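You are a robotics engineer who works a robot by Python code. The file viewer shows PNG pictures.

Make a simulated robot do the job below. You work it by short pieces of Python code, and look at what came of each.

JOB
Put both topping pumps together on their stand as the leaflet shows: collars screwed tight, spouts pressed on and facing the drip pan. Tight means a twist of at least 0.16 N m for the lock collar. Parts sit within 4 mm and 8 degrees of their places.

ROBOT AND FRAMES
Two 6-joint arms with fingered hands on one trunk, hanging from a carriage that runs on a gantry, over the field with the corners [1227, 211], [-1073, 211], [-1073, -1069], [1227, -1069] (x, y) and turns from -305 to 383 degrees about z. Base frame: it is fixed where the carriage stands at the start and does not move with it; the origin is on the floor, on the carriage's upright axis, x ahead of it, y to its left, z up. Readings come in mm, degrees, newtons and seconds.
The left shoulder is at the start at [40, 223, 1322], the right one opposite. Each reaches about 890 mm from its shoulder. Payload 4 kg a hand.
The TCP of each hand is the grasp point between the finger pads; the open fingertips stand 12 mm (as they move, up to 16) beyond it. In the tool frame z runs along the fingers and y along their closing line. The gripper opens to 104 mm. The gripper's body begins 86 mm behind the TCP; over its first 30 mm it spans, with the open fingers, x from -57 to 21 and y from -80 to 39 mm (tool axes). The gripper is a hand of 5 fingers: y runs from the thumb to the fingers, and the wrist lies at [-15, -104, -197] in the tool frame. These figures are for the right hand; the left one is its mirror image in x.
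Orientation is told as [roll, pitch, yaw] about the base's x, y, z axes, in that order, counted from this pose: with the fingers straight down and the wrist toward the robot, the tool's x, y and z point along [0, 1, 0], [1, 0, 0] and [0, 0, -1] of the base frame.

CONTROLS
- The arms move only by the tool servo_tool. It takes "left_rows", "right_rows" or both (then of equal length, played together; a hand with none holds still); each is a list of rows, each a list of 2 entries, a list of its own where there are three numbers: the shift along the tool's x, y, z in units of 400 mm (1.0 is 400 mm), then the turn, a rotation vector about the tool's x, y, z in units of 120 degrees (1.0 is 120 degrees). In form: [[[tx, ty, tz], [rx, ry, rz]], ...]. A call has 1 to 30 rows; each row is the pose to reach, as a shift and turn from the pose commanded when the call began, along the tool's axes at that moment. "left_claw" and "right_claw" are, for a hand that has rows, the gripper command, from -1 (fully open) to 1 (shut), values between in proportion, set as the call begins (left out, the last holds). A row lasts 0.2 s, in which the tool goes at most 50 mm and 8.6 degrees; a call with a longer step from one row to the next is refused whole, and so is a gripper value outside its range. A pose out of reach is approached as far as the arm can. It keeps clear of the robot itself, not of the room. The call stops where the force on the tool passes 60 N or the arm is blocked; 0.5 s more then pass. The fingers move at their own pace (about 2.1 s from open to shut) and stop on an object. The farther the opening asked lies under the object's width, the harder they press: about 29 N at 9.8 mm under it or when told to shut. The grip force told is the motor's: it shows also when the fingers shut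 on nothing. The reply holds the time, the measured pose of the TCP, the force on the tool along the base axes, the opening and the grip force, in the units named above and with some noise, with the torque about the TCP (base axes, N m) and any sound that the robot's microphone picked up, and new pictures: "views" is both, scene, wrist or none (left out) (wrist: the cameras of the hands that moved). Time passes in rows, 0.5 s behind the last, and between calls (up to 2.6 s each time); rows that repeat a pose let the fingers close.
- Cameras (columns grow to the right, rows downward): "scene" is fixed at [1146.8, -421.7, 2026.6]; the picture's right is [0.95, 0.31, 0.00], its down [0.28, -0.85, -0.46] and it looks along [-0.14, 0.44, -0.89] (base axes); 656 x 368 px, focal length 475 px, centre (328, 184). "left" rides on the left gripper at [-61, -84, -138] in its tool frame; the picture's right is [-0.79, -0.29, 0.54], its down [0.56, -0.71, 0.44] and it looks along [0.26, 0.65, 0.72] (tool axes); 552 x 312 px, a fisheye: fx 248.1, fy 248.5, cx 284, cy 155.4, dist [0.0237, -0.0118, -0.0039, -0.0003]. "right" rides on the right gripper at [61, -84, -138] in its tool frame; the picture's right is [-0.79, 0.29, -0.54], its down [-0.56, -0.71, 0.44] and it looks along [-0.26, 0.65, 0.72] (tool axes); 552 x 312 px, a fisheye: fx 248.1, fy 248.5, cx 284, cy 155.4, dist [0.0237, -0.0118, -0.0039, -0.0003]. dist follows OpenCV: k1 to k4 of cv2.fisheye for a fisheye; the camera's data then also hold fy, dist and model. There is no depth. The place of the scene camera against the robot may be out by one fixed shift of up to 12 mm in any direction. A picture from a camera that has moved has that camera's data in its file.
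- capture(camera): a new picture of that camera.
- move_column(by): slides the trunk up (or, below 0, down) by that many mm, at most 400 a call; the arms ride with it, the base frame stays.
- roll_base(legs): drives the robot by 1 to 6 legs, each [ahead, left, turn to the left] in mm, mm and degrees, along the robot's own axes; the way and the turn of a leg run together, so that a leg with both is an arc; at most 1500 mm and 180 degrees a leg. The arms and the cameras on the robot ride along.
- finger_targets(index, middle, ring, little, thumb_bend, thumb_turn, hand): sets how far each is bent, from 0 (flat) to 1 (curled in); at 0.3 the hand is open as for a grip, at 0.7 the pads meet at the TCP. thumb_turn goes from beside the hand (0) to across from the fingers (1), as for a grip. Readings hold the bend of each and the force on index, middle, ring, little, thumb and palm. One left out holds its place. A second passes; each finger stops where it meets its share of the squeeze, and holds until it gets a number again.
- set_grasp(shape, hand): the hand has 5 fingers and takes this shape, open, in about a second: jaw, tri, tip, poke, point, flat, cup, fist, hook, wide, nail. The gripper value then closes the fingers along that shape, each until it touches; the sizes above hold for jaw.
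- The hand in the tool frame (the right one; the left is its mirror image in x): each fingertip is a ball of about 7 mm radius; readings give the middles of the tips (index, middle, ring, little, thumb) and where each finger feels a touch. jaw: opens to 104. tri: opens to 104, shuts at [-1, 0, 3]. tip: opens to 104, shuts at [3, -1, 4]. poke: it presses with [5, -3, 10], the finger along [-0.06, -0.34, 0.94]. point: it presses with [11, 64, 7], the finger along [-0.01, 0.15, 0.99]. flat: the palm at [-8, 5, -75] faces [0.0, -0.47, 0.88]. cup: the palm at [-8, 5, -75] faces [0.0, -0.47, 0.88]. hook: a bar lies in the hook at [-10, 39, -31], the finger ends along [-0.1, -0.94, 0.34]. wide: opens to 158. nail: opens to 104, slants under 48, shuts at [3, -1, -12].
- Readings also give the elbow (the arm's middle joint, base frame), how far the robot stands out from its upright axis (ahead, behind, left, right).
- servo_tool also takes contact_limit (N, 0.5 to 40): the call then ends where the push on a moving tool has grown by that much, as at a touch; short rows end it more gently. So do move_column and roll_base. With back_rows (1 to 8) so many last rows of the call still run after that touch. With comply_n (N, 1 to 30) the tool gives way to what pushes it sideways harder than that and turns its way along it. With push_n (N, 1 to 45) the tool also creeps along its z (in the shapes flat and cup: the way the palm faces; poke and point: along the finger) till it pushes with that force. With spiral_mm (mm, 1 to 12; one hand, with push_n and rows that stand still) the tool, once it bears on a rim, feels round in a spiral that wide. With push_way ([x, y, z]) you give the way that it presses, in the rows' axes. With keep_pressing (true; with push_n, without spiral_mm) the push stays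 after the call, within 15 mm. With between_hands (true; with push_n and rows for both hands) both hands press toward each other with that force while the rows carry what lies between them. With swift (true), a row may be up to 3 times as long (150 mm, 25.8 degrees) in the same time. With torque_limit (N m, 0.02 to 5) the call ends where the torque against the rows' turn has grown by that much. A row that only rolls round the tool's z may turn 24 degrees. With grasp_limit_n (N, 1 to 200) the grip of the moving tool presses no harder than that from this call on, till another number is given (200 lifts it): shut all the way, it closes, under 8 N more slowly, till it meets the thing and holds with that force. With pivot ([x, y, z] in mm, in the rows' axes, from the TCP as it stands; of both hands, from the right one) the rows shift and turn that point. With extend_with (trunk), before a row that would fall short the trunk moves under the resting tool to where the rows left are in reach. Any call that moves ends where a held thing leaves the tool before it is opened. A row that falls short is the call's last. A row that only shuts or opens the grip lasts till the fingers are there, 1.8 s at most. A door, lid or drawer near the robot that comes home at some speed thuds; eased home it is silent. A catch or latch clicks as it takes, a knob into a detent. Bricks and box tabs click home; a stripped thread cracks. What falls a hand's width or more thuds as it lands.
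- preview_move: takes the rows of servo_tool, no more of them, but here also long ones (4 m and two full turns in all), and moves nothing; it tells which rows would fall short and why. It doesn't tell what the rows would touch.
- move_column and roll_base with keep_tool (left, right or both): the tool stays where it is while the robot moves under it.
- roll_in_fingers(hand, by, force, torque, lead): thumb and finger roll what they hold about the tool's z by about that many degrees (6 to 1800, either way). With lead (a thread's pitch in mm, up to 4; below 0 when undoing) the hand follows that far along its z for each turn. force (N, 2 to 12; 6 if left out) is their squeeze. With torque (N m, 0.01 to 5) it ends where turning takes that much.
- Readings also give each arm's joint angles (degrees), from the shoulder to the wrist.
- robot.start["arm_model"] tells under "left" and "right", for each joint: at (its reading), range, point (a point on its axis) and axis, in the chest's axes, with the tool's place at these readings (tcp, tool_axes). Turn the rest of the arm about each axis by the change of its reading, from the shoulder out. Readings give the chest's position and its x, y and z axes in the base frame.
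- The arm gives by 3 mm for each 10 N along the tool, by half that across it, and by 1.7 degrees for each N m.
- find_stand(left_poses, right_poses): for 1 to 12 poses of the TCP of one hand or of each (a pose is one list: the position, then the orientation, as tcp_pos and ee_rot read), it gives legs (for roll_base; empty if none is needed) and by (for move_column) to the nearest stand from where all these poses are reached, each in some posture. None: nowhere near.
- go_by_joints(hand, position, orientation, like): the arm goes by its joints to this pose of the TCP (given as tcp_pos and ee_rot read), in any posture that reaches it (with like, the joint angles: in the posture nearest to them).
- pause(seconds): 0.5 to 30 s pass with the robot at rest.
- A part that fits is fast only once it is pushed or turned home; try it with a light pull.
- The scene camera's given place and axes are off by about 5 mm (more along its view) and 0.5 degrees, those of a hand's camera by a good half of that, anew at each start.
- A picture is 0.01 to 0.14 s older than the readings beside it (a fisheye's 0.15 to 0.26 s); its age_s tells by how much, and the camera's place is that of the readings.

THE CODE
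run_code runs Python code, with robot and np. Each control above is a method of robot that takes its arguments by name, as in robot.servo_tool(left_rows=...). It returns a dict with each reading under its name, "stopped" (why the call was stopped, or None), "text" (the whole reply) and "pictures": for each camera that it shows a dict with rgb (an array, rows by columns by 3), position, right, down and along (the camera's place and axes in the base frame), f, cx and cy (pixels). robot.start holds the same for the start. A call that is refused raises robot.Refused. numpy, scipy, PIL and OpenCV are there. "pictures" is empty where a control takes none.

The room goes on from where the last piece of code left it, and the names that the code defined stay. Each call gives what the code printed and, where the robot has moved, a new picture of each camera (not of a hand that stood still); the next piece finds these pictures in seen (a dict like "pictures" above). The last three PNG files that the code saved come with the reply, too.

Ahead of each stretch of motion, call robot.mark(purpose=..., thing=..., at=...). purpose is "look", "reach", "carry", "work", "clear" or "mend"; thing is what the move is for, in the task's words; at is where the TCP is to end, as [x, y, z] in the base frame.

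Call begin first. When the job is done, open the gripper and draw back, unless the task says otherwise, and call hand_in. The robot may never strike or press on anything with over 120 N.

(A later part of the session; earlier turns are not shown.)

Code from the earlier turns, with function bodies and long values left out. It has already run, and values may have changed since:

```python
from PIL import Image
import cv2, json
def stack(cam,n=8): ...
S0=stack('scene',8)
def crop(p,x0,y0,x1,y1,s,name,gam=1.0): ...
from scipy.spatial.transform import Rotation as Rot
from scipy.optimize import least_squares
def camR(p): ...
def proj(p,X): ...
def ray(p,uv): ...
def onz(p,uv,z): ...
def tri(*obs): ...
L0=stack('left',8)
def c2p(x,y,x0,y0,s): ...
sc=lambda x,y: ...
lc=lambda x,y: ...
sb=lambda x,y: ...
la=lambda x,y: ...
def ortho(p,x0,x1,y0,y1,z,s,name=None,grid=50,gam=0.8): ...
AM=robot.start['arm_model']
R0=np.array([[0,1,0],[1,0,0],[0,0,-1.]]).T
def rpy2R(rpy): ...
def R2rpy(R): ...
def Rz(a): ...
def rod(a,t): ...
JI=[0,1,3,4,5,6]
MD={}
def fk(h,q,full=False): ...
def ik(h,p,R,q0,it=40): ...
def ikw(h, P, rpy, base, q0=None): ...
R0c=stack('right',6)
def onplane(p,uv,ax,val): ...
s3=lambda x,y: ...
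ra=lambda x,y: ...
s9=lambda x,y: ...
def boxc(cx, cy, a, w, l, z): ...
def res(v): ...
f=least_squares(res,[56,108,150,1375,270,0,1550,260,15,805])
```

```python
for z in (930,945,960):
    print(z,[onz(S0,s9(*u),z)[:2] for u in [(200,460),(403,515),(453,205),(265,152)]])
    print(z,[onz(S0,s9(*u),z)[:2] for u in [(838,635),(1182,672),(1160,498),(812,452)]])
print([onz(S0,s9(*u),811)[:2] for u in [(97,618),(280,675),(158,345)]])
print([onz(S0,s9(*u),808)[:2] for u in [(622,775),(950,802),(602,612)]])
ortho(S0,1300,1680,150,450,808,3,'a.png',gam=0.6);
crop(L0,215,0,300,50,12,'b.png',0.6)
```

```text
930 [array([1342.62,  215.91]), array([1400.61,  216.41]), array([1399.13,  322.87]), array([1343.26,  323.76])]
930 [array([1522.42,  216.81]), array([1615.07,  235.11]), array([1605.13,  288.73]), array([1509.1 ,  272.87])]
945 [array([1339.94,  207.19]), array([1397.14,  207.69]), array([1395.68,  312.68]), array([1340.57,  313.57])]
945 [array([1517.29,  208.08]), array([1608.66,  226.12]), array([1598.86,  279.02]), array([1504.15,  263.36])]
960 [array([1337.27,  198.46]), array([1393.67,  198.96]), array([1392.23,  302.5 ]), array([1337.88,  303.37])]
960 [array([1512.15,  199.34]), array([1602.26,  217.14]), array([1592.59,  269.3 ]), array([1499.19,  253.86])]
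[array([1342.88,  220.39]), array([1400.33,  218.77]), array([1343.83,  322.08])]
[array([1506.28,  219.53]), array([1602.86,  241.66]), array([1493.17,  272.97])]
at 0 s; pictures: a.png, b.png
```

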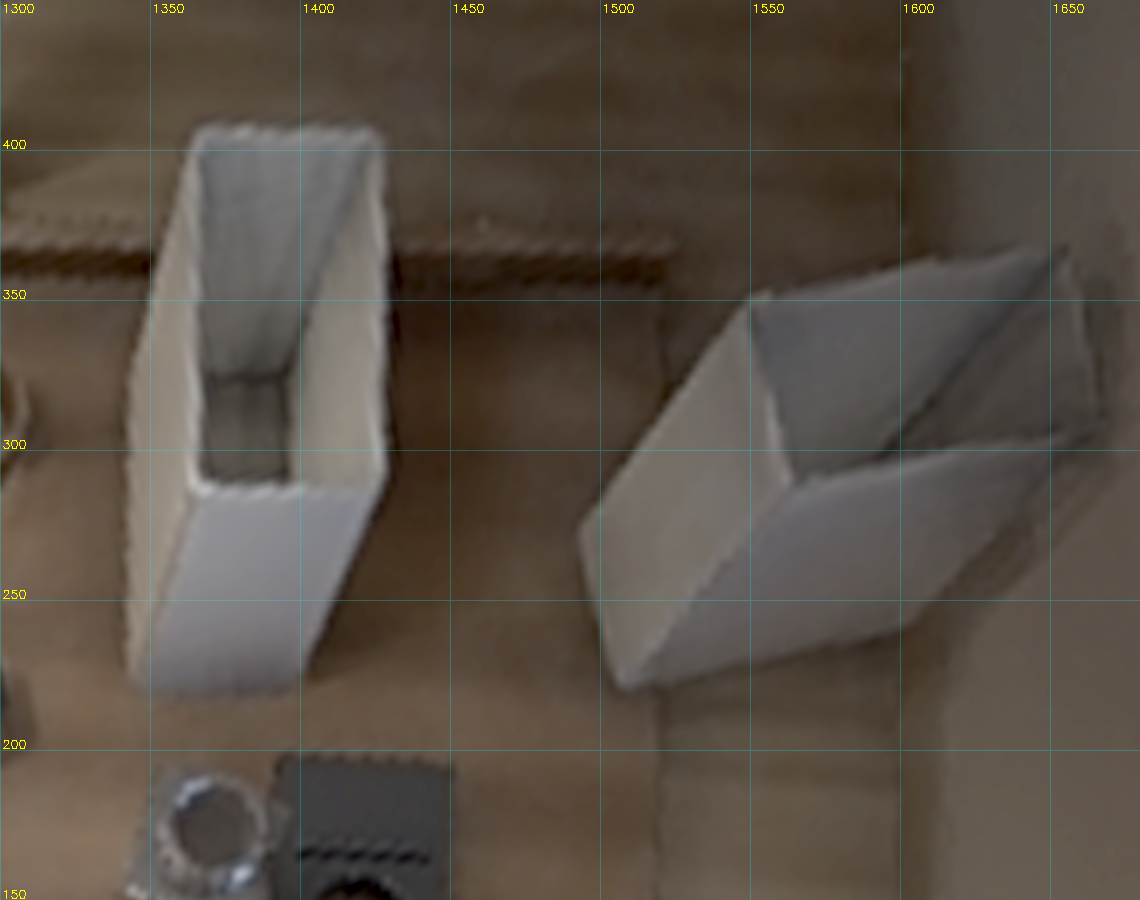

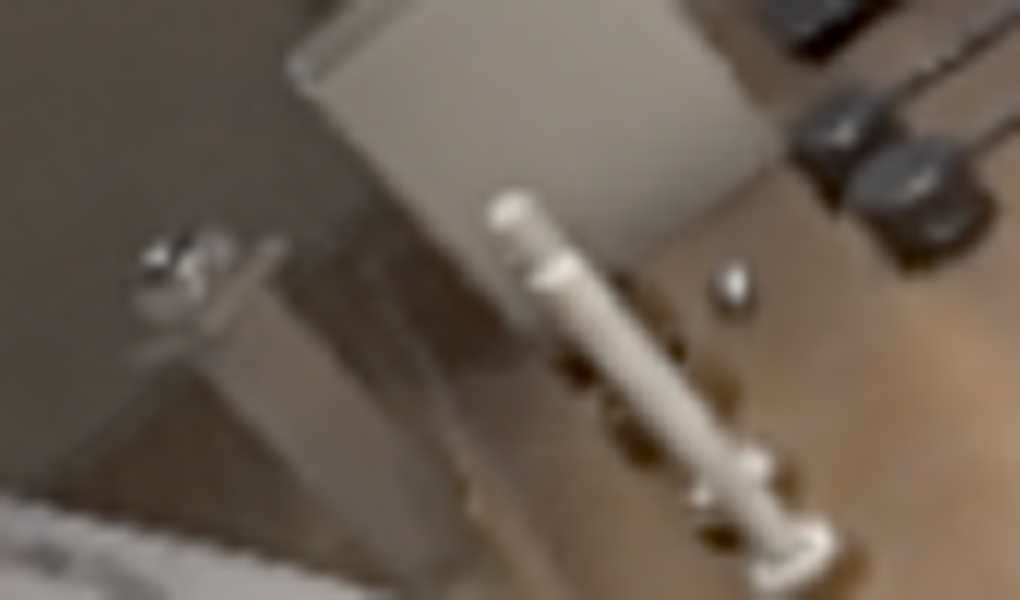

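```python
rs=[robot.capture(camera='right') for i in range(10)]
print(rs[0].keys()); print(rs[0]['text'])
for k in ('right_tcp_pos','right_ee_rot','robot x, y, heading','right_contact_force','right_wrist_torque','right_gripper_width','time'):
    if k in rs[0]:
        a=np.array([r[k] for r in rs]); print(k,a.mean(0),a.std(0))
a=np.array([r['pictures']['right']['position'] for r in rs]); print(a.mean(0),a.std(0))
a=np.array([r['pictures']['right']['along'] for r in rs]); print(a.mean(0)*100,a.std(0)*100)
p=rs[0]['pictures']['right']; Rt=rpy2R(rs[0].get('right_ee_rot',[0,0,0]))
print(Rt.T@(p['position']-np.array(rs[0].get('right_tcp_pos',[591.9,-425,1036.4]))),(camR(p)@Rt)*100)
print([m for m in dir(robot) if not m.startswith('_')])
```

```text
dict_keys(['stopped', 'text', 'taken', 'pictures'])
taken
[ 507.2 -363.7 1175.7] [0. 0. 0.]
[ 64.61 -25.85 -71.81] [0. 0. 0.]
[  61.3  -84.7 -139.3] [[-78.86  28.81 -54.32]
 [-55.78 -70.68  43.5 ]
 [-25.85  64.61  71.81]]
['Refused', 'start']
at 0 s; pictures: none, as the robot has not moved
```

```python
LAST={'r':robot.start}
PICS=[]
def show(r,h='right',fing=False):
    LAST['r']=r
    s='t=%.1f stop=%s base=%s chest z=%.0f'%(r['time'],r['stopped'],r['robot x, y, heading'],r['chest position'][2])
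    for hh in ([h] if h!='both' else ['left','right']):
        s+='\n %s p=%s rot=%s F=%s T=%s w=%.1f g=%.1f q=%s'%(hh,r[hh+'_tcp_pos'],r[hh+'_ee_rot'],r[hh+'_contact_force'],r[hh+'_wrist_torque'],r[hh+'_gripper_width'],r[hh+'_gripper_force'],r[hh+'_joint angles'])
        if fing: s+='\n  tips=%s ff=%s bend=%s'%(r[hh+'_fingertips'],r[hh+'_finger forces'],r[hh+'_bend'])
    known=('time','left_','right_','trunk travel','robot x','stands out','chest ')
    ex=[l for l in r['text'].split('\n') if not l.startswith(known) or 'touch' in l or 'mean' in l]
    print(s+('\n  >> '+' | '.join(ex) if ex else ''))
robot.mark(purpose='reach',thing='jar',at=[1545,240,1036])
r=robot.roll_base(legs=[[294,-570,45]])
show(r,'both'); print(r['text'])
```

```text
t=3.8 stop=None base=[477.4, -396.2, 45.5] chest z=1322
 left p=[545.9, 186.2, 1043.0] rot=[0.0, 0.1, 45.6] F=[-0.7, -0.8, -0.8] T=[-0.01, -0.02, -0.01] w=103.8 g=0.0 q=[8.7, 33.5, 0.0, 130.3, 29.3, -96.4, 21.1]
 right p=[1192.6, -272.5, 1036.8] rot=[0.0, 0.0, 45.6] F=[0.0, 0.4, -0.1] T=[-0.02, -0.01, 0.01] w=103.8 g=0.2 q=[30.0, 27.2, 0.0, 96.8, 26.9, -89.1, 3.1]
time: 3.8
left_tcp_pos: [545.9, 186.2, 1043.0]
left_ee_rot: [0.0, 0.1, 45.6]
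left_contact_force: [-0.7, -0.8, -0.8]
left_wrist_torque: [-0.01, -0.02, -0.01]
left_gripper_width: 103.8
left_gripper_force: 0.0
left_shape: jaw
left_bend: [0.3, 0.3, 0.3, 0.3, 0.3, 0.98]
left_finger forces: [0.0, 0.0, 0.0, 0.0, 0.0, 0.0]
left_fingertips: [[-10.7, 57.9, 3.3], [10.6, 59.3, 4.1], [30.4, 57.7, 0.0], [55.1, 54.4, -18.2], [0.1, -59.3, 1.4]]
left_joint angles: [8.7, 33.5, 0.0, 130.3, 29.3, -96.4, 21.1]
left_elbow: [260.2, -27.6, 1043.6]
right_tcp_pos: [1192.6, -272.5, 1036.8]
right_ee_rot: [0.0, 0.0, 45.6]
right_contact_force: [0.0, 0.4, -0.1]
right_wrist_torque: [-0.02, -0.01, 0.01]
right_gripper_width: 103.8
right_gripper_force: 0.2
right_shape: jaw
right_bend: [0.3, 0.3, 0.3, 0.3, 0.3, 0.98]
right_finger forces: [0.1, 0.0, 0.1, 0.1, 0.0, 0.0]
right_fingertips: [[11.1, 58.2, 2.5], [-9.4, 59.7, 3.2], [-31.1, 58.6, 0.2], [-55.2, 54.4, -18.1], [0.6, -59.2, 1.9]]
right_joint angles: [30.0, 27.2, 0.0, 96.8, 26.9, -89.1, 3.1]
right_elbow: [904.0, -505.6, 1071.7]
trunk travel left (down, up): [-575.0, 225.0]
robot x, y, heading: [477.4, -396.2, 45.5]
stands out: [668.0, 94.0, 489.0, 487.0]
chest position: [476.2, -399.0, 1321.6]
chest axes: [[0.6992, 0.7149, 0.0001], [-0.7149, 0.6992, -0.0001], [-0.0001, 0.0, 1.0]]
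at 4 s; pictures: scene, right, left
```

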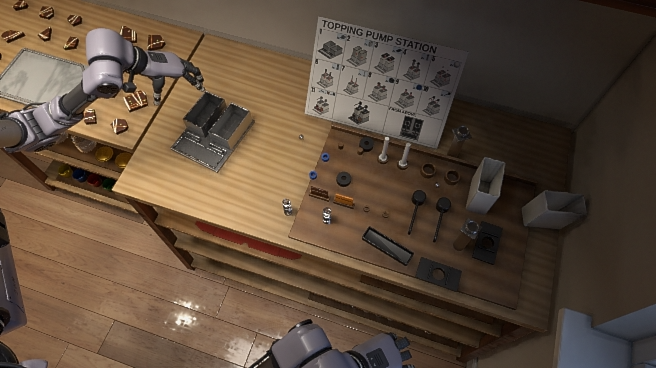

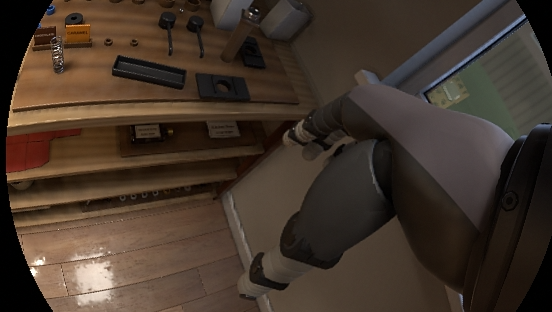

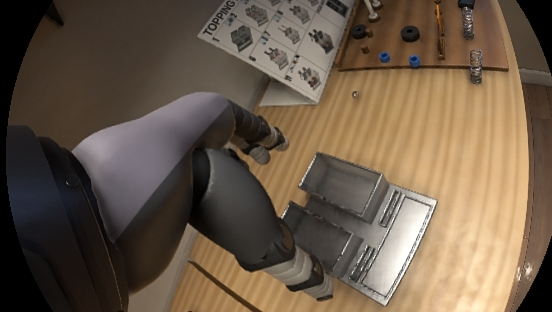

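```python
PIC={}
def snap(name,cam,n=6):
    p=stack(cam,n); p['cam']=cam; p['rd']=LAST['r']; PIC[name]=p; return p
S0['cam']='scene'; L0['cam']='left'; PIC['S0']=S0; PIC['L0']=L0; L0['rd']=robot.start
R1=snap('R1','right'); L1=snap('L1','left')
crop(R1,110,100,260,160,8,'a.png',0.6)
crop(R1,20,0,320,115,5,'b.png',0.6)
crop(L1,270,140,450,312,6,'c.png',0.9)
for h,p in (('right',R1),('left',L1)):
    Rt=rpy2R(r[h+'_ee_rot']); print(Rt.T@(p['position']-np.array(r[h+'_tcp_pos'])),(camR(p)@Rt).ravel()*100)
    print(p['position'],r['pictures'][h]['position'])
```

```text
[  61.83  -83.79 -138.4 ] [-78.82  28.85 -54.37 -55.85 -70.65  43.49 -25.87  64.64  71.79]
Traceback (most recent call last):
  File "code10", line 12, in <module>
    print(p['position'],r['pictures'][h]['position'])
                        ~~~~~~~~~~~~~^^^
KeyError: 'right'
at 4 s; pictures: a.png, b.png, c.png
```

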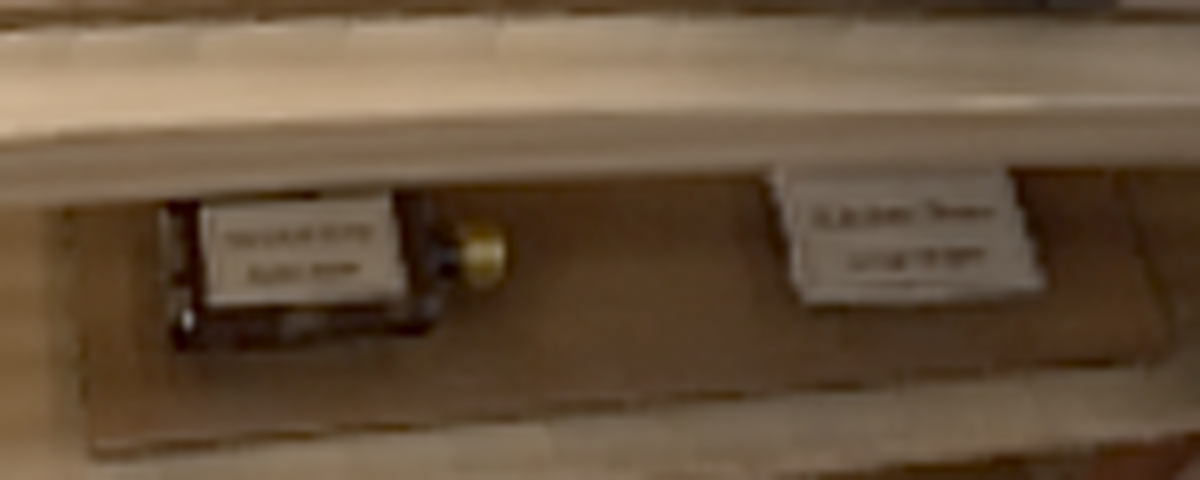

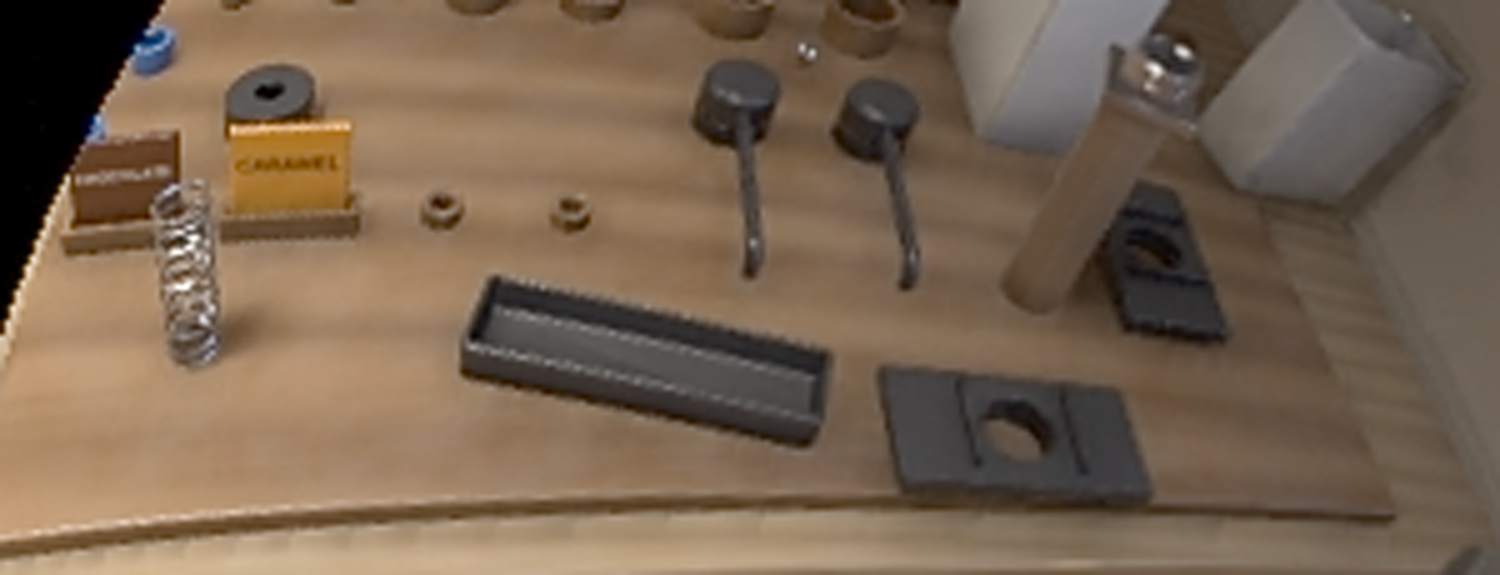

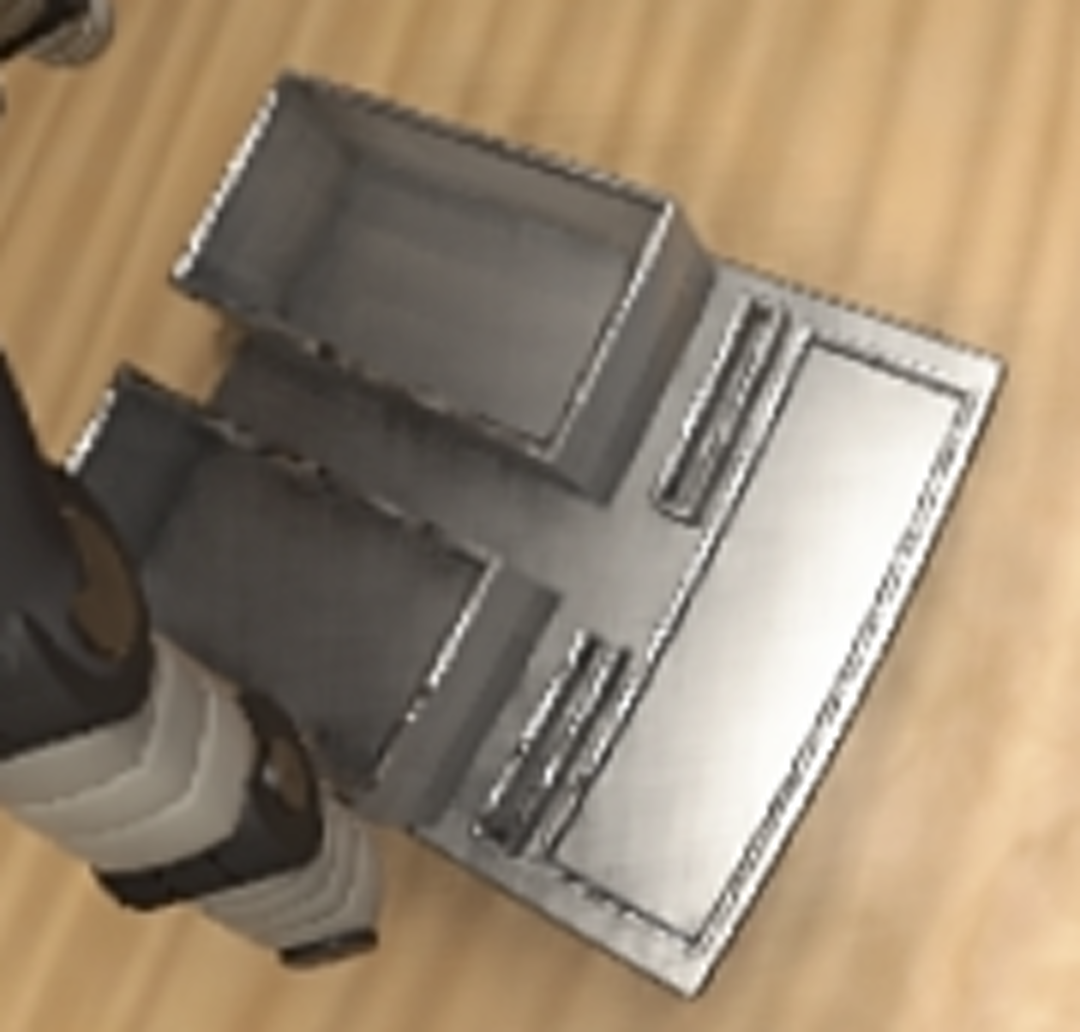

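```python
def base_now():
    r=LAST['r']; a=np.array(r['chest axes'])[0]; c=r['chest position']
    return np.array([c[0],c[1],np.degrees(np.arctan2(a[1],a[0])),c[2]])
def leg_to(x,y,hd,b=None):
    b=base_now() if b is None else b
    dt=hd-b[2]; d=np.array([x-b[0],y-b[1],0]); t=np.radians(dt)
    v=Rz(-(b[2]+dt/2))@d/(np.sinc(t/2/np.pi))
    return [float(v[0]),float(v[1]),float(dt)]
def arc(leg,b=None,n=10):
    b=base_now() if b is None else b; out=[]
    for s in np.linspace(0,1,n+1):
        t=np.radians(leg[2]*s); d=Rz(b[2]+leg[2]*s/2)@np.array([leg[0]*s,leg[1]*s,0])*np.sinc(t/2/np.pi)
        out.append([b[0]+d[0],b[1]+d[1],b[2]+leg[2]*s])
    return np.array(out)
lg=leg_to(1060,-330,90); print(lg)
for x,y,hd in arc(lg):
    print(np.round([x,y,hd]),(np.array([x,y,0])+Rz(hd)@[592+74,-425-61,0])[:2],(np.array([x,y,0])+Rz(hd)@[466,359,0])[:2])
for b in [(1060,-330,90,1322),(1100,-330,90,1322),(1060,-330,80,1322)]:
  for P,rpy in [([1540,250,905],[0,0,101]),([1540,250,1030],[0,0,101])]:
    q,e,mar,pts=ikw('right',P,rpy,b); print(b,q,round(e,1),round(mar),pts[2],pts[4],pts[5])
```

```text
[291.53477740052546, -527.6237569819704, 44.363901576694005]
[ 476. -399.   46.] [1289.32 -262.69] [545.38 185.17]
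[ 535. -413.   50.] [1335.01 -213.98] [558.65 174.98]
[ 594. -422.   55.] [1376.79 -161.89] [572.68 165.86]
[ 655. -427.   59.] [1414.42 -106.72] [587.36 157.84]
[ 715. -426.   63.] [1447.67  -48.81] [602.62 150.98]
[ 775. -422.   68.] [1476.34   11.5 ] [618.37 145.33]
[ 834. -412.   72.] [1500.26   73.85] [634.51 140.91]
[ 893. -398.   77.] [1519.28  137.86] [650.94 137.75]
[ 950. -380.   81.] [1533.3   203.15] [667.56 135.88]
[1006. -357.   86.] [1542.22  269.33] [684.28 135.29]
[1060. -330.   90.] [1546.  336.] [701. 136.]
(1060, -330, 90, 1322) [ 22.83  32.3   79.34  41.27 -68.28 -17.63] 0.0 47 [1466.83 -149.22 1065.65] [1574.65  150.38 1102.2 ] [1568.42  182.87 1058.28]
(1060, -330, 90, 1322) [ 28.73  38.59  91.18  45.13 -83.12  -8.88] 0.0 32 [1497.59 -134.16 1100.66] [1574.65  150.37 1227.19] [1568.42  182.87 1183.28]
(1100, -330, 90, 1322) [ 21.12  28.11  84.69  35.91 -70.4  -13.86] 0.0 45 [1485.08 -152.4  1049.74] [1574.65  150.37 1102.2 ] [1568.42  182.86 1058.29]
(1100, -330, 90, 1322) [ 27.87  33.82  96.22  40.05 -86.19  -5.78] 0.0 29 [1514.47 -129.57 1083.4 ] [1574.65  150.37 1227.19] [1568.42  182.87 1183.28]
(1060, -330, 80, 1322) [ 36.6   16.49  66.42  30.79 -70.91 -28.55] 0.0 39 [1421.07 -128.61 1075.13] [1574.65  150.4  1102.21] [1568.42  182.87 1058.28]
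(1060, -330, 80, 1322) [ 42.46  18.8   78.96  31.11 -87.71 -21.18] 0.0 27 [1437.79 -110.   1102.11] [1574.65  150.39 1227.2 ] [1568.41  182.87 1183.28]
at 4 s; pictures: none, as the robot has not moved
```

```python
robot.mark(purpose='reach',thing='jar',at=[1475,255,1036])
r=robot.roll_base(legs=[leg_to(1050,-340,90)]); show(r,'both')
R2=snap('R2','right'); L2=snap('L2','left')
crop(R2,0,0,400,312,3,'a.png',0.6)
crop(L2,200,0,552,220,4,'b.png',0.7)
for h,p in (('right',R2),('left',L2)):
    Rt=rpy2R(r[h+'_ee_rot']); print(Rt.T@(p['position']-np.array(r[h+'_tcp_pos'])),(camR(p)@Rt).ravel()*100)
```

```text
t=7.3 stop=None base=[1036.6, -335.1, 91.5] chest z=1323
 left p=[672.3, 122.3, 1043.8] rot=[0.0, 0.0, 91.1] F=[-0.6, 0.1, 0.8] T=[0.01, -0.01, 0.02] w=103.8 g=0.0 q=[8.7, 33.5, 0.0, 130.3, 29.3, -96.4, 21.1]
 right p=[1453.5, 263.9, 1036.0] rot=[0.0, 0.0, 90.9] F=[0.2, 0.2, -0.1] T=[0.0, -0.04, 0.01] w=103.8 g=0.0 q=[30.0, 27.2, 0.0, 96.8, 26.9, -89.1, 3.1]
[  60.17  -86.47 -139.7 ] [-78.7   29.04 -54.44 -56.06 -70.51  43.42 -25.78  64.69  71.76]
[ -62.23  -82.21 -137.7 ] [-78.82 -28.96  54.32  55.94 -70.48  43.61  25.65  64.75  71.75]
at 7 s; pictures: scene, right, left, a.png, b.png
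```

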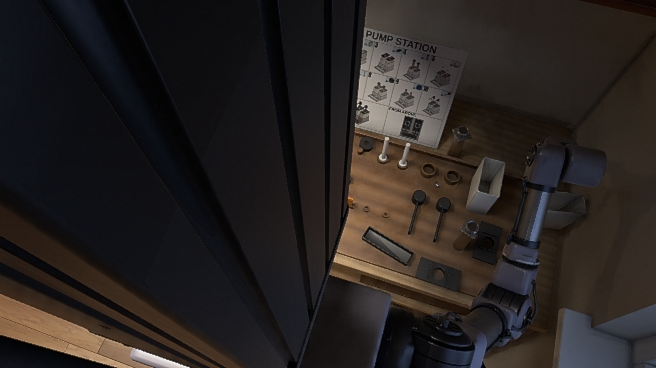

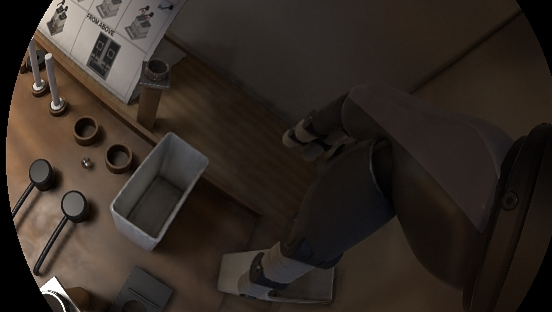

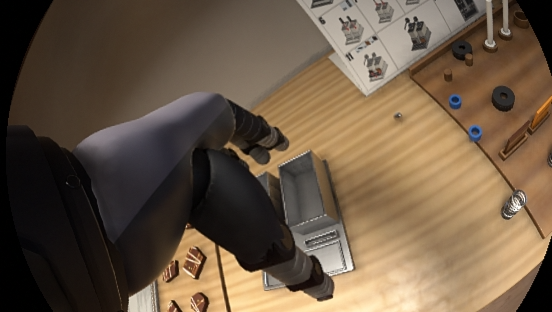

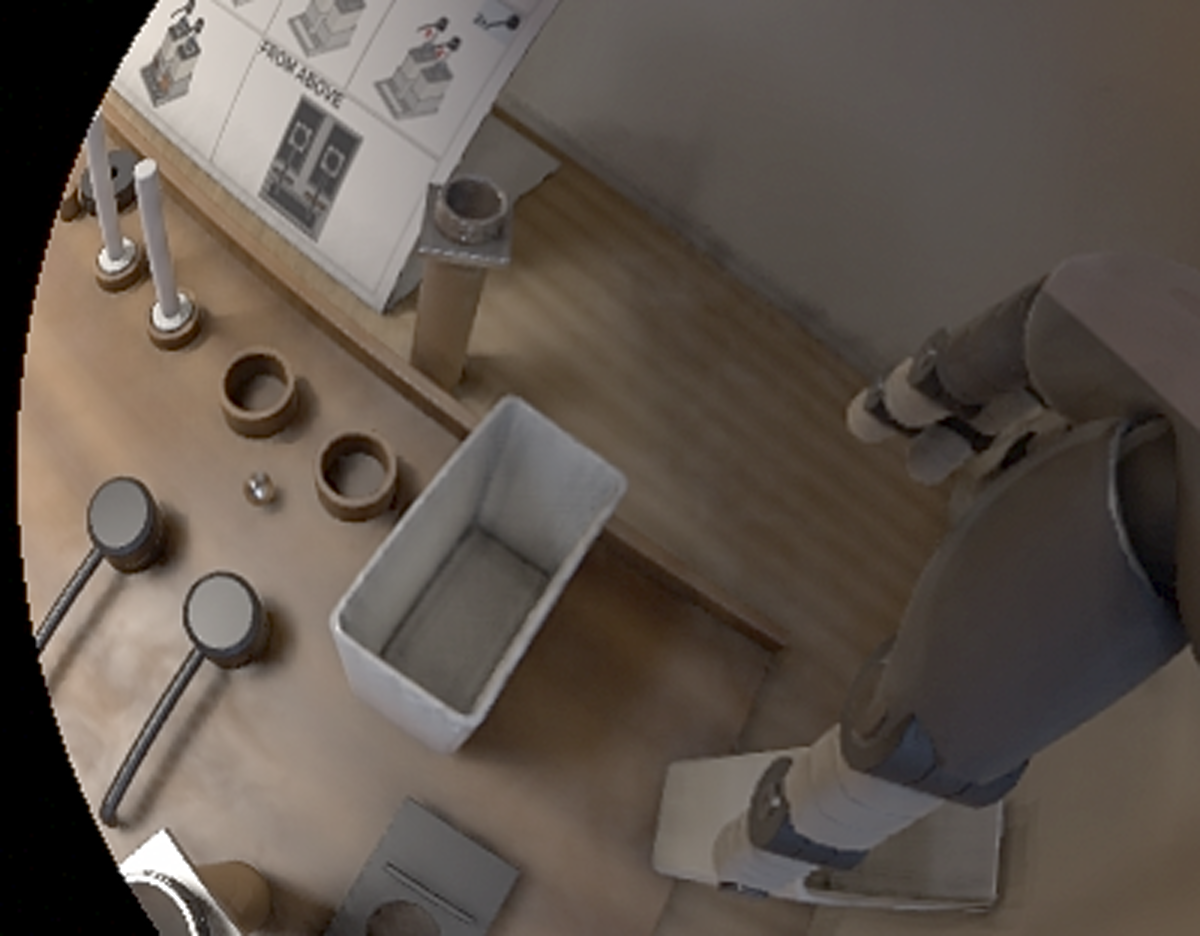

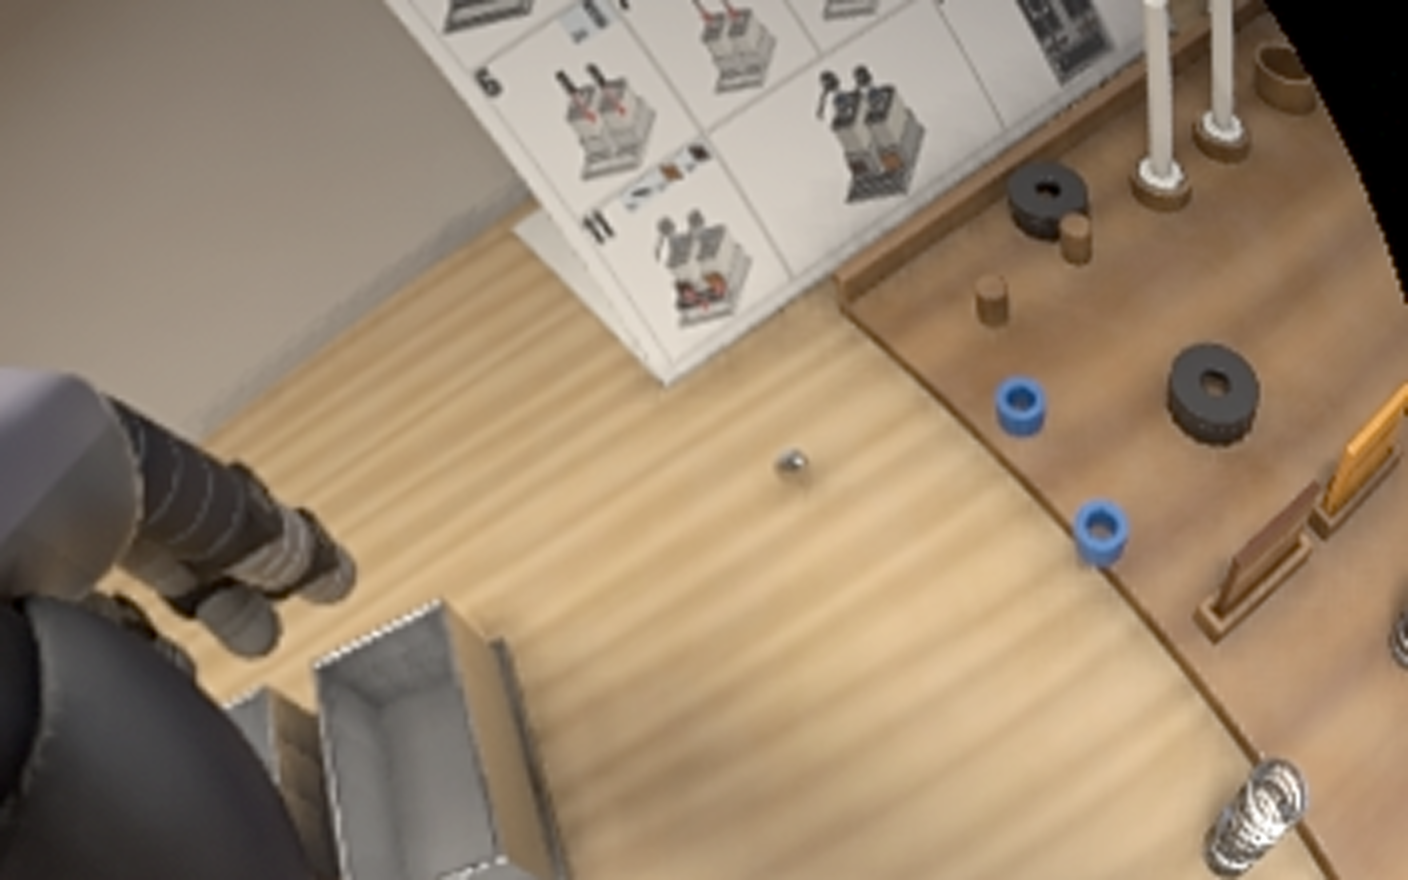

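```python
S2=snap('S2','scene')
b=base_now(); q=np.array(r['right_joint angles'])[JI]
p,RR,pts,axs=fk('right',q,True); W=pts@Rz(b[2]).T+[b[0],b[1],b[3]]
print(W,proj(S2,W)); print(axs@Rz(b[2]).T)
im=S2['rgb'].copy(); 
crop(S2,440,120,640,368,4,'a.png',0.55)
for z in (1230,1250,1270): print(onz(S2,(606,165),z),onz(S2,(530,160),z))
ra=lambda x,y:c2p(x,y,0,0,3)
for n,a,bb in [('j1 FL',(200,460),(328,620)),('j1 FR',(403,515),(472,730)),('j1 BR',(453,205),(632,482)),('j1 BL',(265,152),(508,392)),('j2 FR',(1182,672),(997,907)),('j2 BLb',(602,612),(668,763)),('j2 FLb',(622,775),(652,868))]:
    print(n,tri((S0,s9(*a)),(R2,ra(*bb))))
crop(R2,200,230,350,312,8,'b.png',0.5)
print(r['stands out'])
```

```text
[[1191.38 -293.66 1322.6 ]
 [1262.07 -292.43 1322.6 ]
 [1416.19 -110.46 1072.67]
 [1422.95  -14.11 1109.41]
 [1471.    158.99 1234.95]
 [1470.59  192.06 1191.03]] [[385.7  343.2 ]
 [434.73 358.62]
 [505.09 308.54]
 [521.61 259.46]
 [582.56 163.67]
 [573.28 160.88]]
[[ 1.    0.02  0.  ]
 [ 0.02 -0.87 -0.5 ]
 [ 0.89 -0.21  0.4 ]
 [-0.07  0.81  0.59]
 [ 1.    0.06  0.03]
 [-0.01  0.6  -0.8 ]]
[1516.22  173.61 1230.  ] [1375.59  139.48 1230.  ]
[1506.95  158.67 1250.  ] [1369.85  125.39 1250.  ]
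[1497.67  143.72 1270.  ] [1364.11  111.3  1270.  ]
j1 FL (array([1342.07,  217.41,  929.01]), [1.129635915191253, 1.1296359151911142])
j1 FR (array([1399.38,  215.08,  932.84]), [0.6517460586137032, 0.6517460586134531])
j1 BR (array([1400.83,  329.92,  921.74]), [1.2490554023901927, 1.249055402390485])
j1 BL (array([1342.48,  322.62,  933.98]), [1.3104451565960948, 1.31044515659618])
j2 FR (array([1621.76,  244.66,  920.63]), [3.8432394700407797, 3.843239470040357])
j2 BLb (array([1492.9 ,  271.83,  810.05]), [0.29795533338920943, 0.2979553333894716])
j2 FLb (array([1507.46,  219.62,  808.27]), [1.2076334321454925, 1.2076334321454694])
[668.0, 94.0, 489.0, 487.0]
at 7 s; pictures: a.png, b.png
```

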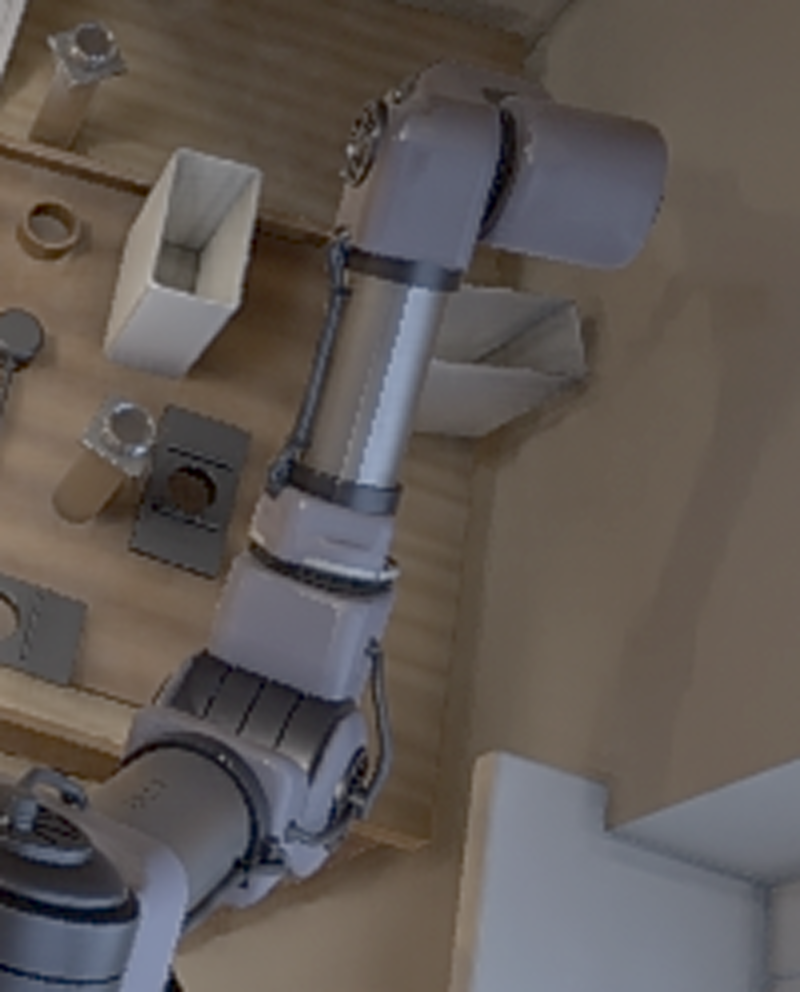

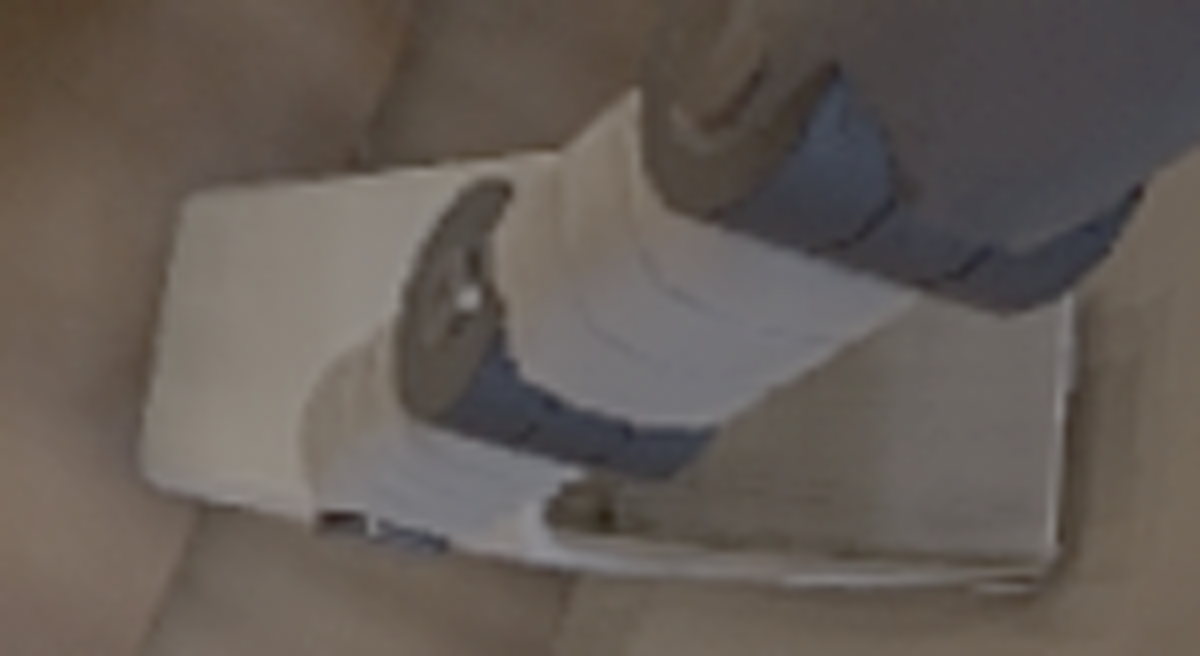

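```python
def boxpts(c,R,d):
    # bottom centre c, dims d=(dx,dy,dz); order bottom(--,+-,++,-+), top
    s=np.array([[-1,-1],[1,-1],[1,1],[-1,1]])*np.array(d[:2])/2
    return np.array([[*u,z] for z in (0,d[2]) for u in s])@R.T+c
EDG=[(0,1),(1,2),(2,3),(3,0),(4,5),(5,6),(6,7),(7,4),(0,4),(1,5),(2,6),(3,7)]
def over(p,lines,box,s,name,gam=0.7,pts=None):
    x0,y0,x1,y1=box
    im=p['rgb'][y0:y1,x0:x1]; im=(255*(im/255.)**gam).astype(np.uint8)
    im=cv2.resize(im,None,fx=s,fy=s,interpolation=cv2.INTER_CUBIC)
    cols=[(255,0,0),(0,255,0),(0,160,255),(255,255,0),(255,0,255),(0,255,255)]
    for l in lines:
        c=(255,0,0)
        if isinstance(l,tuple): l,ci=l; c=cols[ci]
        uv=(proj(p,l)-[x0,y0]+0.5)*s-0.5
        cv2.polylines(im,[np.round(uv*16).astype(np.int32)],False,c,1,cv2.LINE_AA,4)
    if pts is not None:
        for uv in (proj(p,pts)-[x0,y0]+0.5)*s-0.5: cv2.drawMarker(im,(int(round(uv[0])),int(round(uv[1]))),(0,255,0),0,10,1)
    if name: Image.fromarray(im).save(name)
    return im
def seg(a,b,n=8): return np.linspace(a,b,n)
def boxlines(P,ci=0): return [(seg(P[i],P[j]),ci) for i,j in EDG]
def Reul(a): return Rot.from_euler('xyz',a,degrees=True).as_matrix()
rb=lambda x,y:c2p(x,y,200,230,8)
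obs=[(S0,4,s9(838,635)),(S0,5,s9(1182,672)),(S0,6,s9(1160,498)),(S0,7,s9(812,452)),(S0,0,s9(622,775)),(S0,1,s9(950,802)),(S0,3,s9(602,612)),
     (R2,5,rb(1058,585)),(R2,3,rb(180,195)),(R2,0,rb(137,482)),(R2,4,rb(540,548))]
def res(v):
    P=boxpts(v[:3],Reul(v[3:6]),(106,57,118))
    return np.concatenate([proj(p,P[i])[0]-uv for p,i,uv in obs])
f=least_squares(res,[1555,255,806,0,4,12]); print(f.x,f.fun)
P=boxpts(f.x[:3],Reul(f.x[3:6]),(106,57,118)); print(P)
over(R2,boxlines(P),(200,230,350,312),8,'a.png',0.5); over(S0,boxlines(P),(500,170,605,250),9,'b.png',0.5);
J2=f.x.copy()
```

```text
[1549.09  257.48  808.75    1.34    8.6    15.72] [ 1.13 -0.66  1.8  -0.69 -0.03 -1.65  0.5  -0.74  0.9   0.07  0.46  0.67  0.34 -0.92 -2.36  0.24  0.37 -0.48 -0.51  0.97 -0.72  0.4 ]
[[1506.27  215.83  816.02]
 [1607.16  244.23  800.17]
 [1591.91  299.13  801.49]
 [1491.02  270.74  817.34]
 [1523.99  217.96  932.66]
 [1624.88  246.36  916.82]
 [1609.63  301.27  918.13]
 [1508.74  272.87  933.98]]
at 7 s; pictures: a.png, b.png
```

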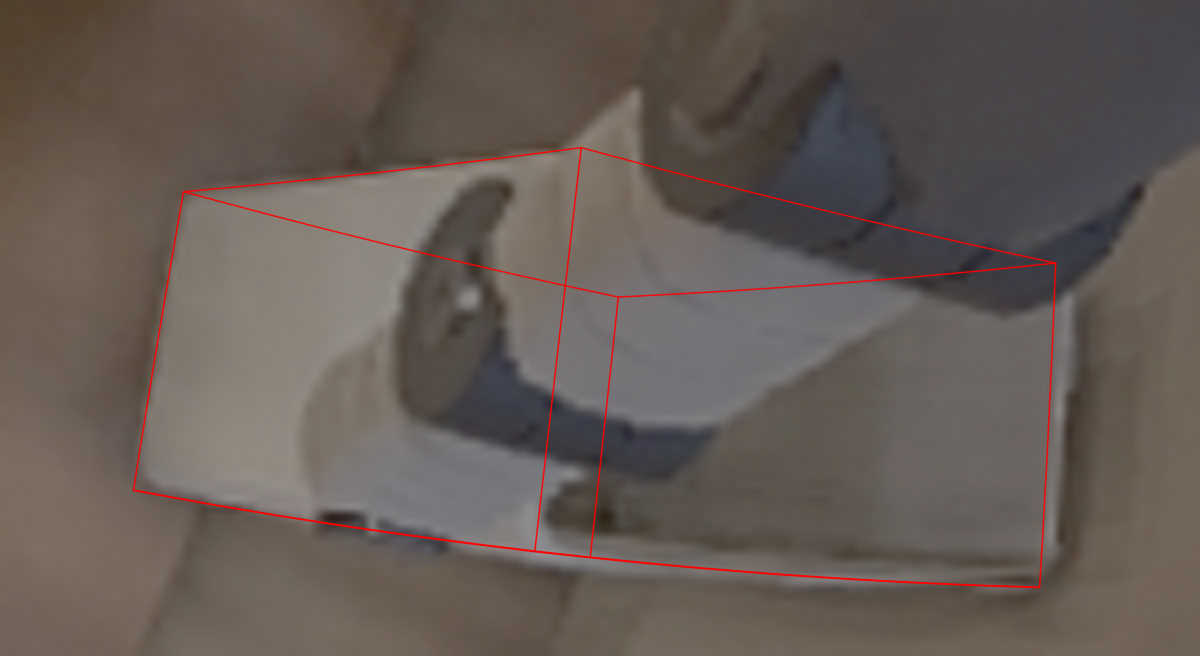

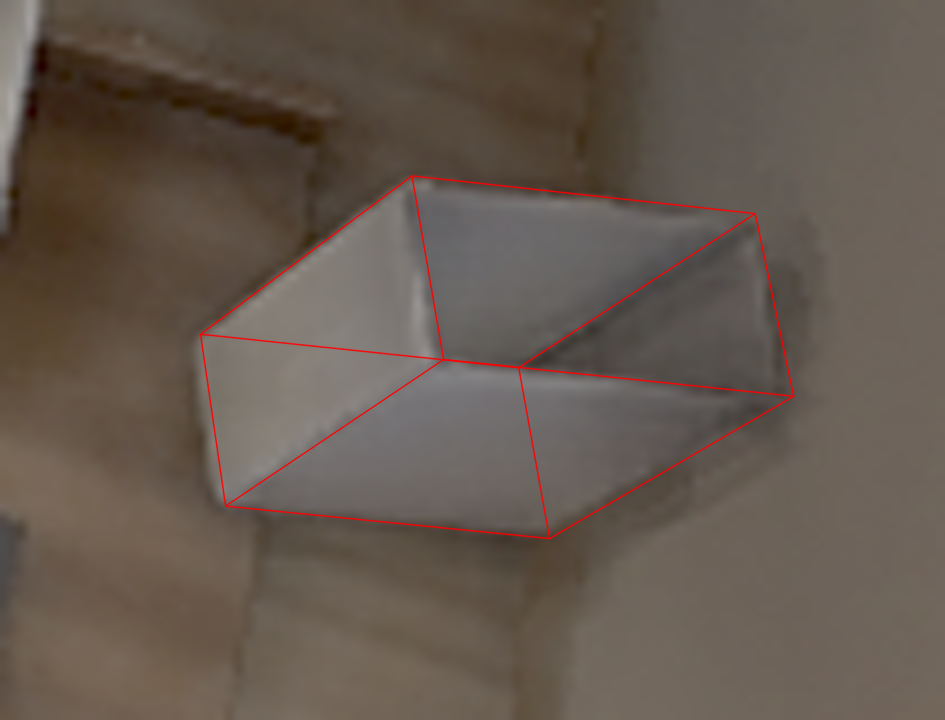

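```python
from scipy.spatial.transform import Slerp
def orth(M):
    U,_,Vt=np.linalg.svd(M); return U@Vt
CAMR={'right':orth(np.array([[-0.7885,0.2885,-0.5433],[-0.558,-0.7066,0.4352],[-0.2583,0.6464,0.718]]))}
CAMR['left']=CAMR['right']*np.array([[1,-1,-1],[-1,1,1],[-1,1,1]])
CAMT={'right':np.array([61.2,-84.0,-138.3]),'left':np.array([-61.2,-84.0,-138.3])}
def tool_of(p,h=None):
    h=h or p['cam']
    R=orth(camR(p).T@CAMR[h]); return p['position']-R@CAMT[h],R
def now(h):
    return tool_of(robot.capture(camera=h)['pictures'][h],h)
def tilt(yaw,about_y=0,about_x=0):
    return rpy2R([0,0,yaw])@Rot.from_euler('yx',[about_y,about_x],degrees=True).as_matrix()
def toR(o): return rpy2R([0,0,o]) if np.ndim(o)==0 else (rpy2R(o) if np.shape(o)==(3,) else np.array(o))
def path(p0,R0_,wps,v=42,w=7.0,blend=25,vend=None,acc=14):
    Ps=[np.array(p0,float)]; Rs=[R0_]
    for P,o in wps:
        Ps.append(np.array(P,float)); Rs.append(Rs[-1] if o is None else toR(o))
    L=[0]
    for i in range(1,len(Ps)):
        a=np.degrees(np.linalg.norm(Rot.from_matrix(Rs[i]@Rs[i-1].T).as_rotvec()))
        L.append(L[-1]+max(np.linalg.norm(Ps[i]-Ps[i-1]),a*v/w,1e-3))
    L=np.array(L); T=L[-1]; Ps=np.array(Ps); sl=Slerp(L,Rot.from_matrix(np.array(Rs)))
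    # speed profile
    n=1
    while True:
        k=np.arange(n); vs=np.minimum(v,np.minimum(acc*(k+1),(vend or acc*0.6)+acc*(n-1-k)*0.7))
        if vs.sum()>=T: break
        n+=1
    s=np.cumsum(vs)*T/vs.sum(); s[-1]=T
    out=[]
    for si in s:
        bw=min(blend,si,T-si); ss=np.clip(si+np.linspace(-bw,bw,11),0,T)
        P=np.array([np.interp(ss,L,Ps[:,j]) for j in range(3)]).mean(1)
        out.append((P,sl(ss).mean().as_matrix()))
    return out
def rows_of(p0,R0_,poses):
    return [[list(map(float,R0_.T@(P-p0)/400)),list(map(float,np.degrees(Rot.from_matrix(R0_.T@R).as_rotvec())/120))] for P,R in poses]
CMD={}
def cmd(h):
    if h not in CMD: CMD[h]=now(h)
    return CMD[h]
OFFS=[]
def after(r,hs,fing=False,quiet=False):
    LAST['r']=r
    if not quiet: show(r,hs[0] if len(hs)==1 else 'both',fing)
    for h in hs:
        p,R=now(h); OFFS.append((h,R.T@(np.array(r[h+'_tcp_pos'])-p),np.degrees(Rot.from_matrix(R.T@rpy2R(r[h+'_ee_rot'])).as_rotvec())))
        if not quiet: print('  now',h,p,R2rpy(R),'cmd',CMD[h][0] if h in CMD else None)
def check(h,poses,b=None):
    b=base_now() if b is None else b; q=np.array(LAST['r'][h+'_joint angles'])[JI]; mm=999; ee=0
    for P,R in poses:
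        q,e,mar,pts=ikw(h,P,R,b,q); mm=min(mm,mar); ee=max(ee,e)
    return ee,mm,q
def go(h,wps,claw=None,hold=0,v=42,w=7.0,blend=25,vend=None,acc=14,fing=False,quiet=False,force=False,**kw):
    p0,R0_=cmd(h); poses=path(p0,R0_,wps,v,w,blend,vend,acc) if wps else []
    poses+= [poses[-1] if poses else (p0,R0_)]*hold
    ee,mm,q=check(h,poses)
    if ee>2 and not force: raise Exception('out of reach: err %.1f margin %.1f q %s'%(ee,mm,q))
    while poses:
        ch,poses=poses[:30],poses[30:]
        a={h+'_rows':rows_of(*CMD[h],ch)}
        if claw is not None: a[h+'_claw']=float(claw)
        r=robot.servo_tool(**a,**kw)
        if r['stopped'] or any(k in kw for k in('push_n','comply_n')):
            CMD.pop(h,None); break
        CMD[h]=ch[-1]
    after(r,[h],fing,quiet); return r
def drive(x,y,hd,**kw):
    r=robot.roll_base(legs=[leg_to(x,y,hd)],**kw); CMD.clear(); show(r,'right'); return r
def claw_for(wd,mx=104): return 1-2*wd/mx
for h in ('left','right'):
    p,R=now(h); print(h,p,R2rpy(R))
u=np.array([np.cos(np.radians(15)),np.sin(np.radians(15)),0])
G=np.array([1565,259,0])-26*u+[0,0,899]
RG=tilt(104,-10); print(G,RG)
q,e,mar,pts=ikw('right',G,RG,base_now()); print(q,e,mar,pts)
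for b in [(150,-300,90,1322),(250,-330,100,1322),(400,-380,115,1322),(300,-300,110,1322)]:
    for z in (905,990):
        q,e,mar,pts=ikw('right',[526,245,z],tilt(170,-17),b); print(b,q,round(e,1),round(mar))
```

```text
left [ 673.54  124.38 1043.25] [-0.03 -0.06 90.97]
right [1454.57  261.6  1037.49] [-0.09  0.   91.05]
[1539.89  252.27  899.  ] [[-0.96 -0.24  0.17]
 [-0.24  0.97  0.04]
 [-0.17  0.   -0.98]]
[ 21.46  31.99  78.86  34.4  -63.99 -22.9 ] 0.03535631188685688 51.01421440212471 [[1191.38 -293.66 1322.6 ]
 [1262.07 -292.43 1322.6 ]
 [1441.98 -154.33 1062.04]
 [1466.13  -53.98 1056.9 ]
 [1546.26  146.25 1095.82]
 [1545.73  180.21 1052.59]]
(150, -300, 90, 1322) [ 20.83  30.53  87.79  64.17 -86.69 -82.06] 0.0 28
(150, -300, 90, 1322) [ 24.37  35.49  96.65  69.2  -92.97 -71.9 ] 0.0 22
(250, -330, 100, 1322) [ 11.57  33.18  99.34  61.47 -79.06 -68.26] 0.0 36
(250, -330, 100, 1322) [ 15.27  39.83 107.89  67.03 -84.59 -58.04] 0.0 30
(400, -380, 115, 1322) [  6.72  32.45 104.92  51.21 -72.57 -52.04] 0.0 39
(400, -380, 115, 1322) [ 10.47  39.79 113.59  56.48 -79.21 -42.12] 0.0 30
(300, -300, 110, 1322) [-12.4   52.74 115.93  65.41 -55.86 -49.28] 0.0 28
(300, -300, 110, 1322) [-21.98  82.89 124.59  75.53 -35.86 -32.73] 2.8 19
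at 7 s; pictures: none, as the robot has not moved
```

```python
robot.mark(purpose='reach',thing='jar',at=G.tolist())
r=go('right',[(G+[-8,-2,62],RG)],claw=claw_for(86),fing=True)
R3=snap('R3','right')
over(R3,boxlines(P),(150,100,500,312),4,'a.png',0.55);
```

```text
t=8.9 stop=None base=[1037.0, -334.9, 91.5] chest z=1322
 right p=[1532.6, 253.4, 959.5] rot=[-9.9, -0.1, 104.3] F=[0.4, 0.6, -0.1] T=[0.01, 0.04, 0.01] w=83.4 g=0.1 q=[22.7, 34.8, 0.0, 87.2, 35.5, -72.2, -18.1]
  tips=[[10.0, 49.0, 3.9], [-10.0, 49.1, 4.3], [-29.6, 50.7, -0.1], [-53.2, 46.7, -14.0], [-0.2, -49.9, 2.8]] ff=[0.0, 0.0, 0.1, 0.0, 0.0, 0.0] bend=[0.38, 0.37, 0.37, 0.38, 0.38, 0.98]
  >> right joints allow a turn about the tool's z of: [150.0, -70.0]
  now right [1532.21  251.67  958.2 ] [ -9.8   -0.18 104.18] cmd [1531.89  250.27  961.  ]
at 9 s; pictures: scene, right, a.png
```

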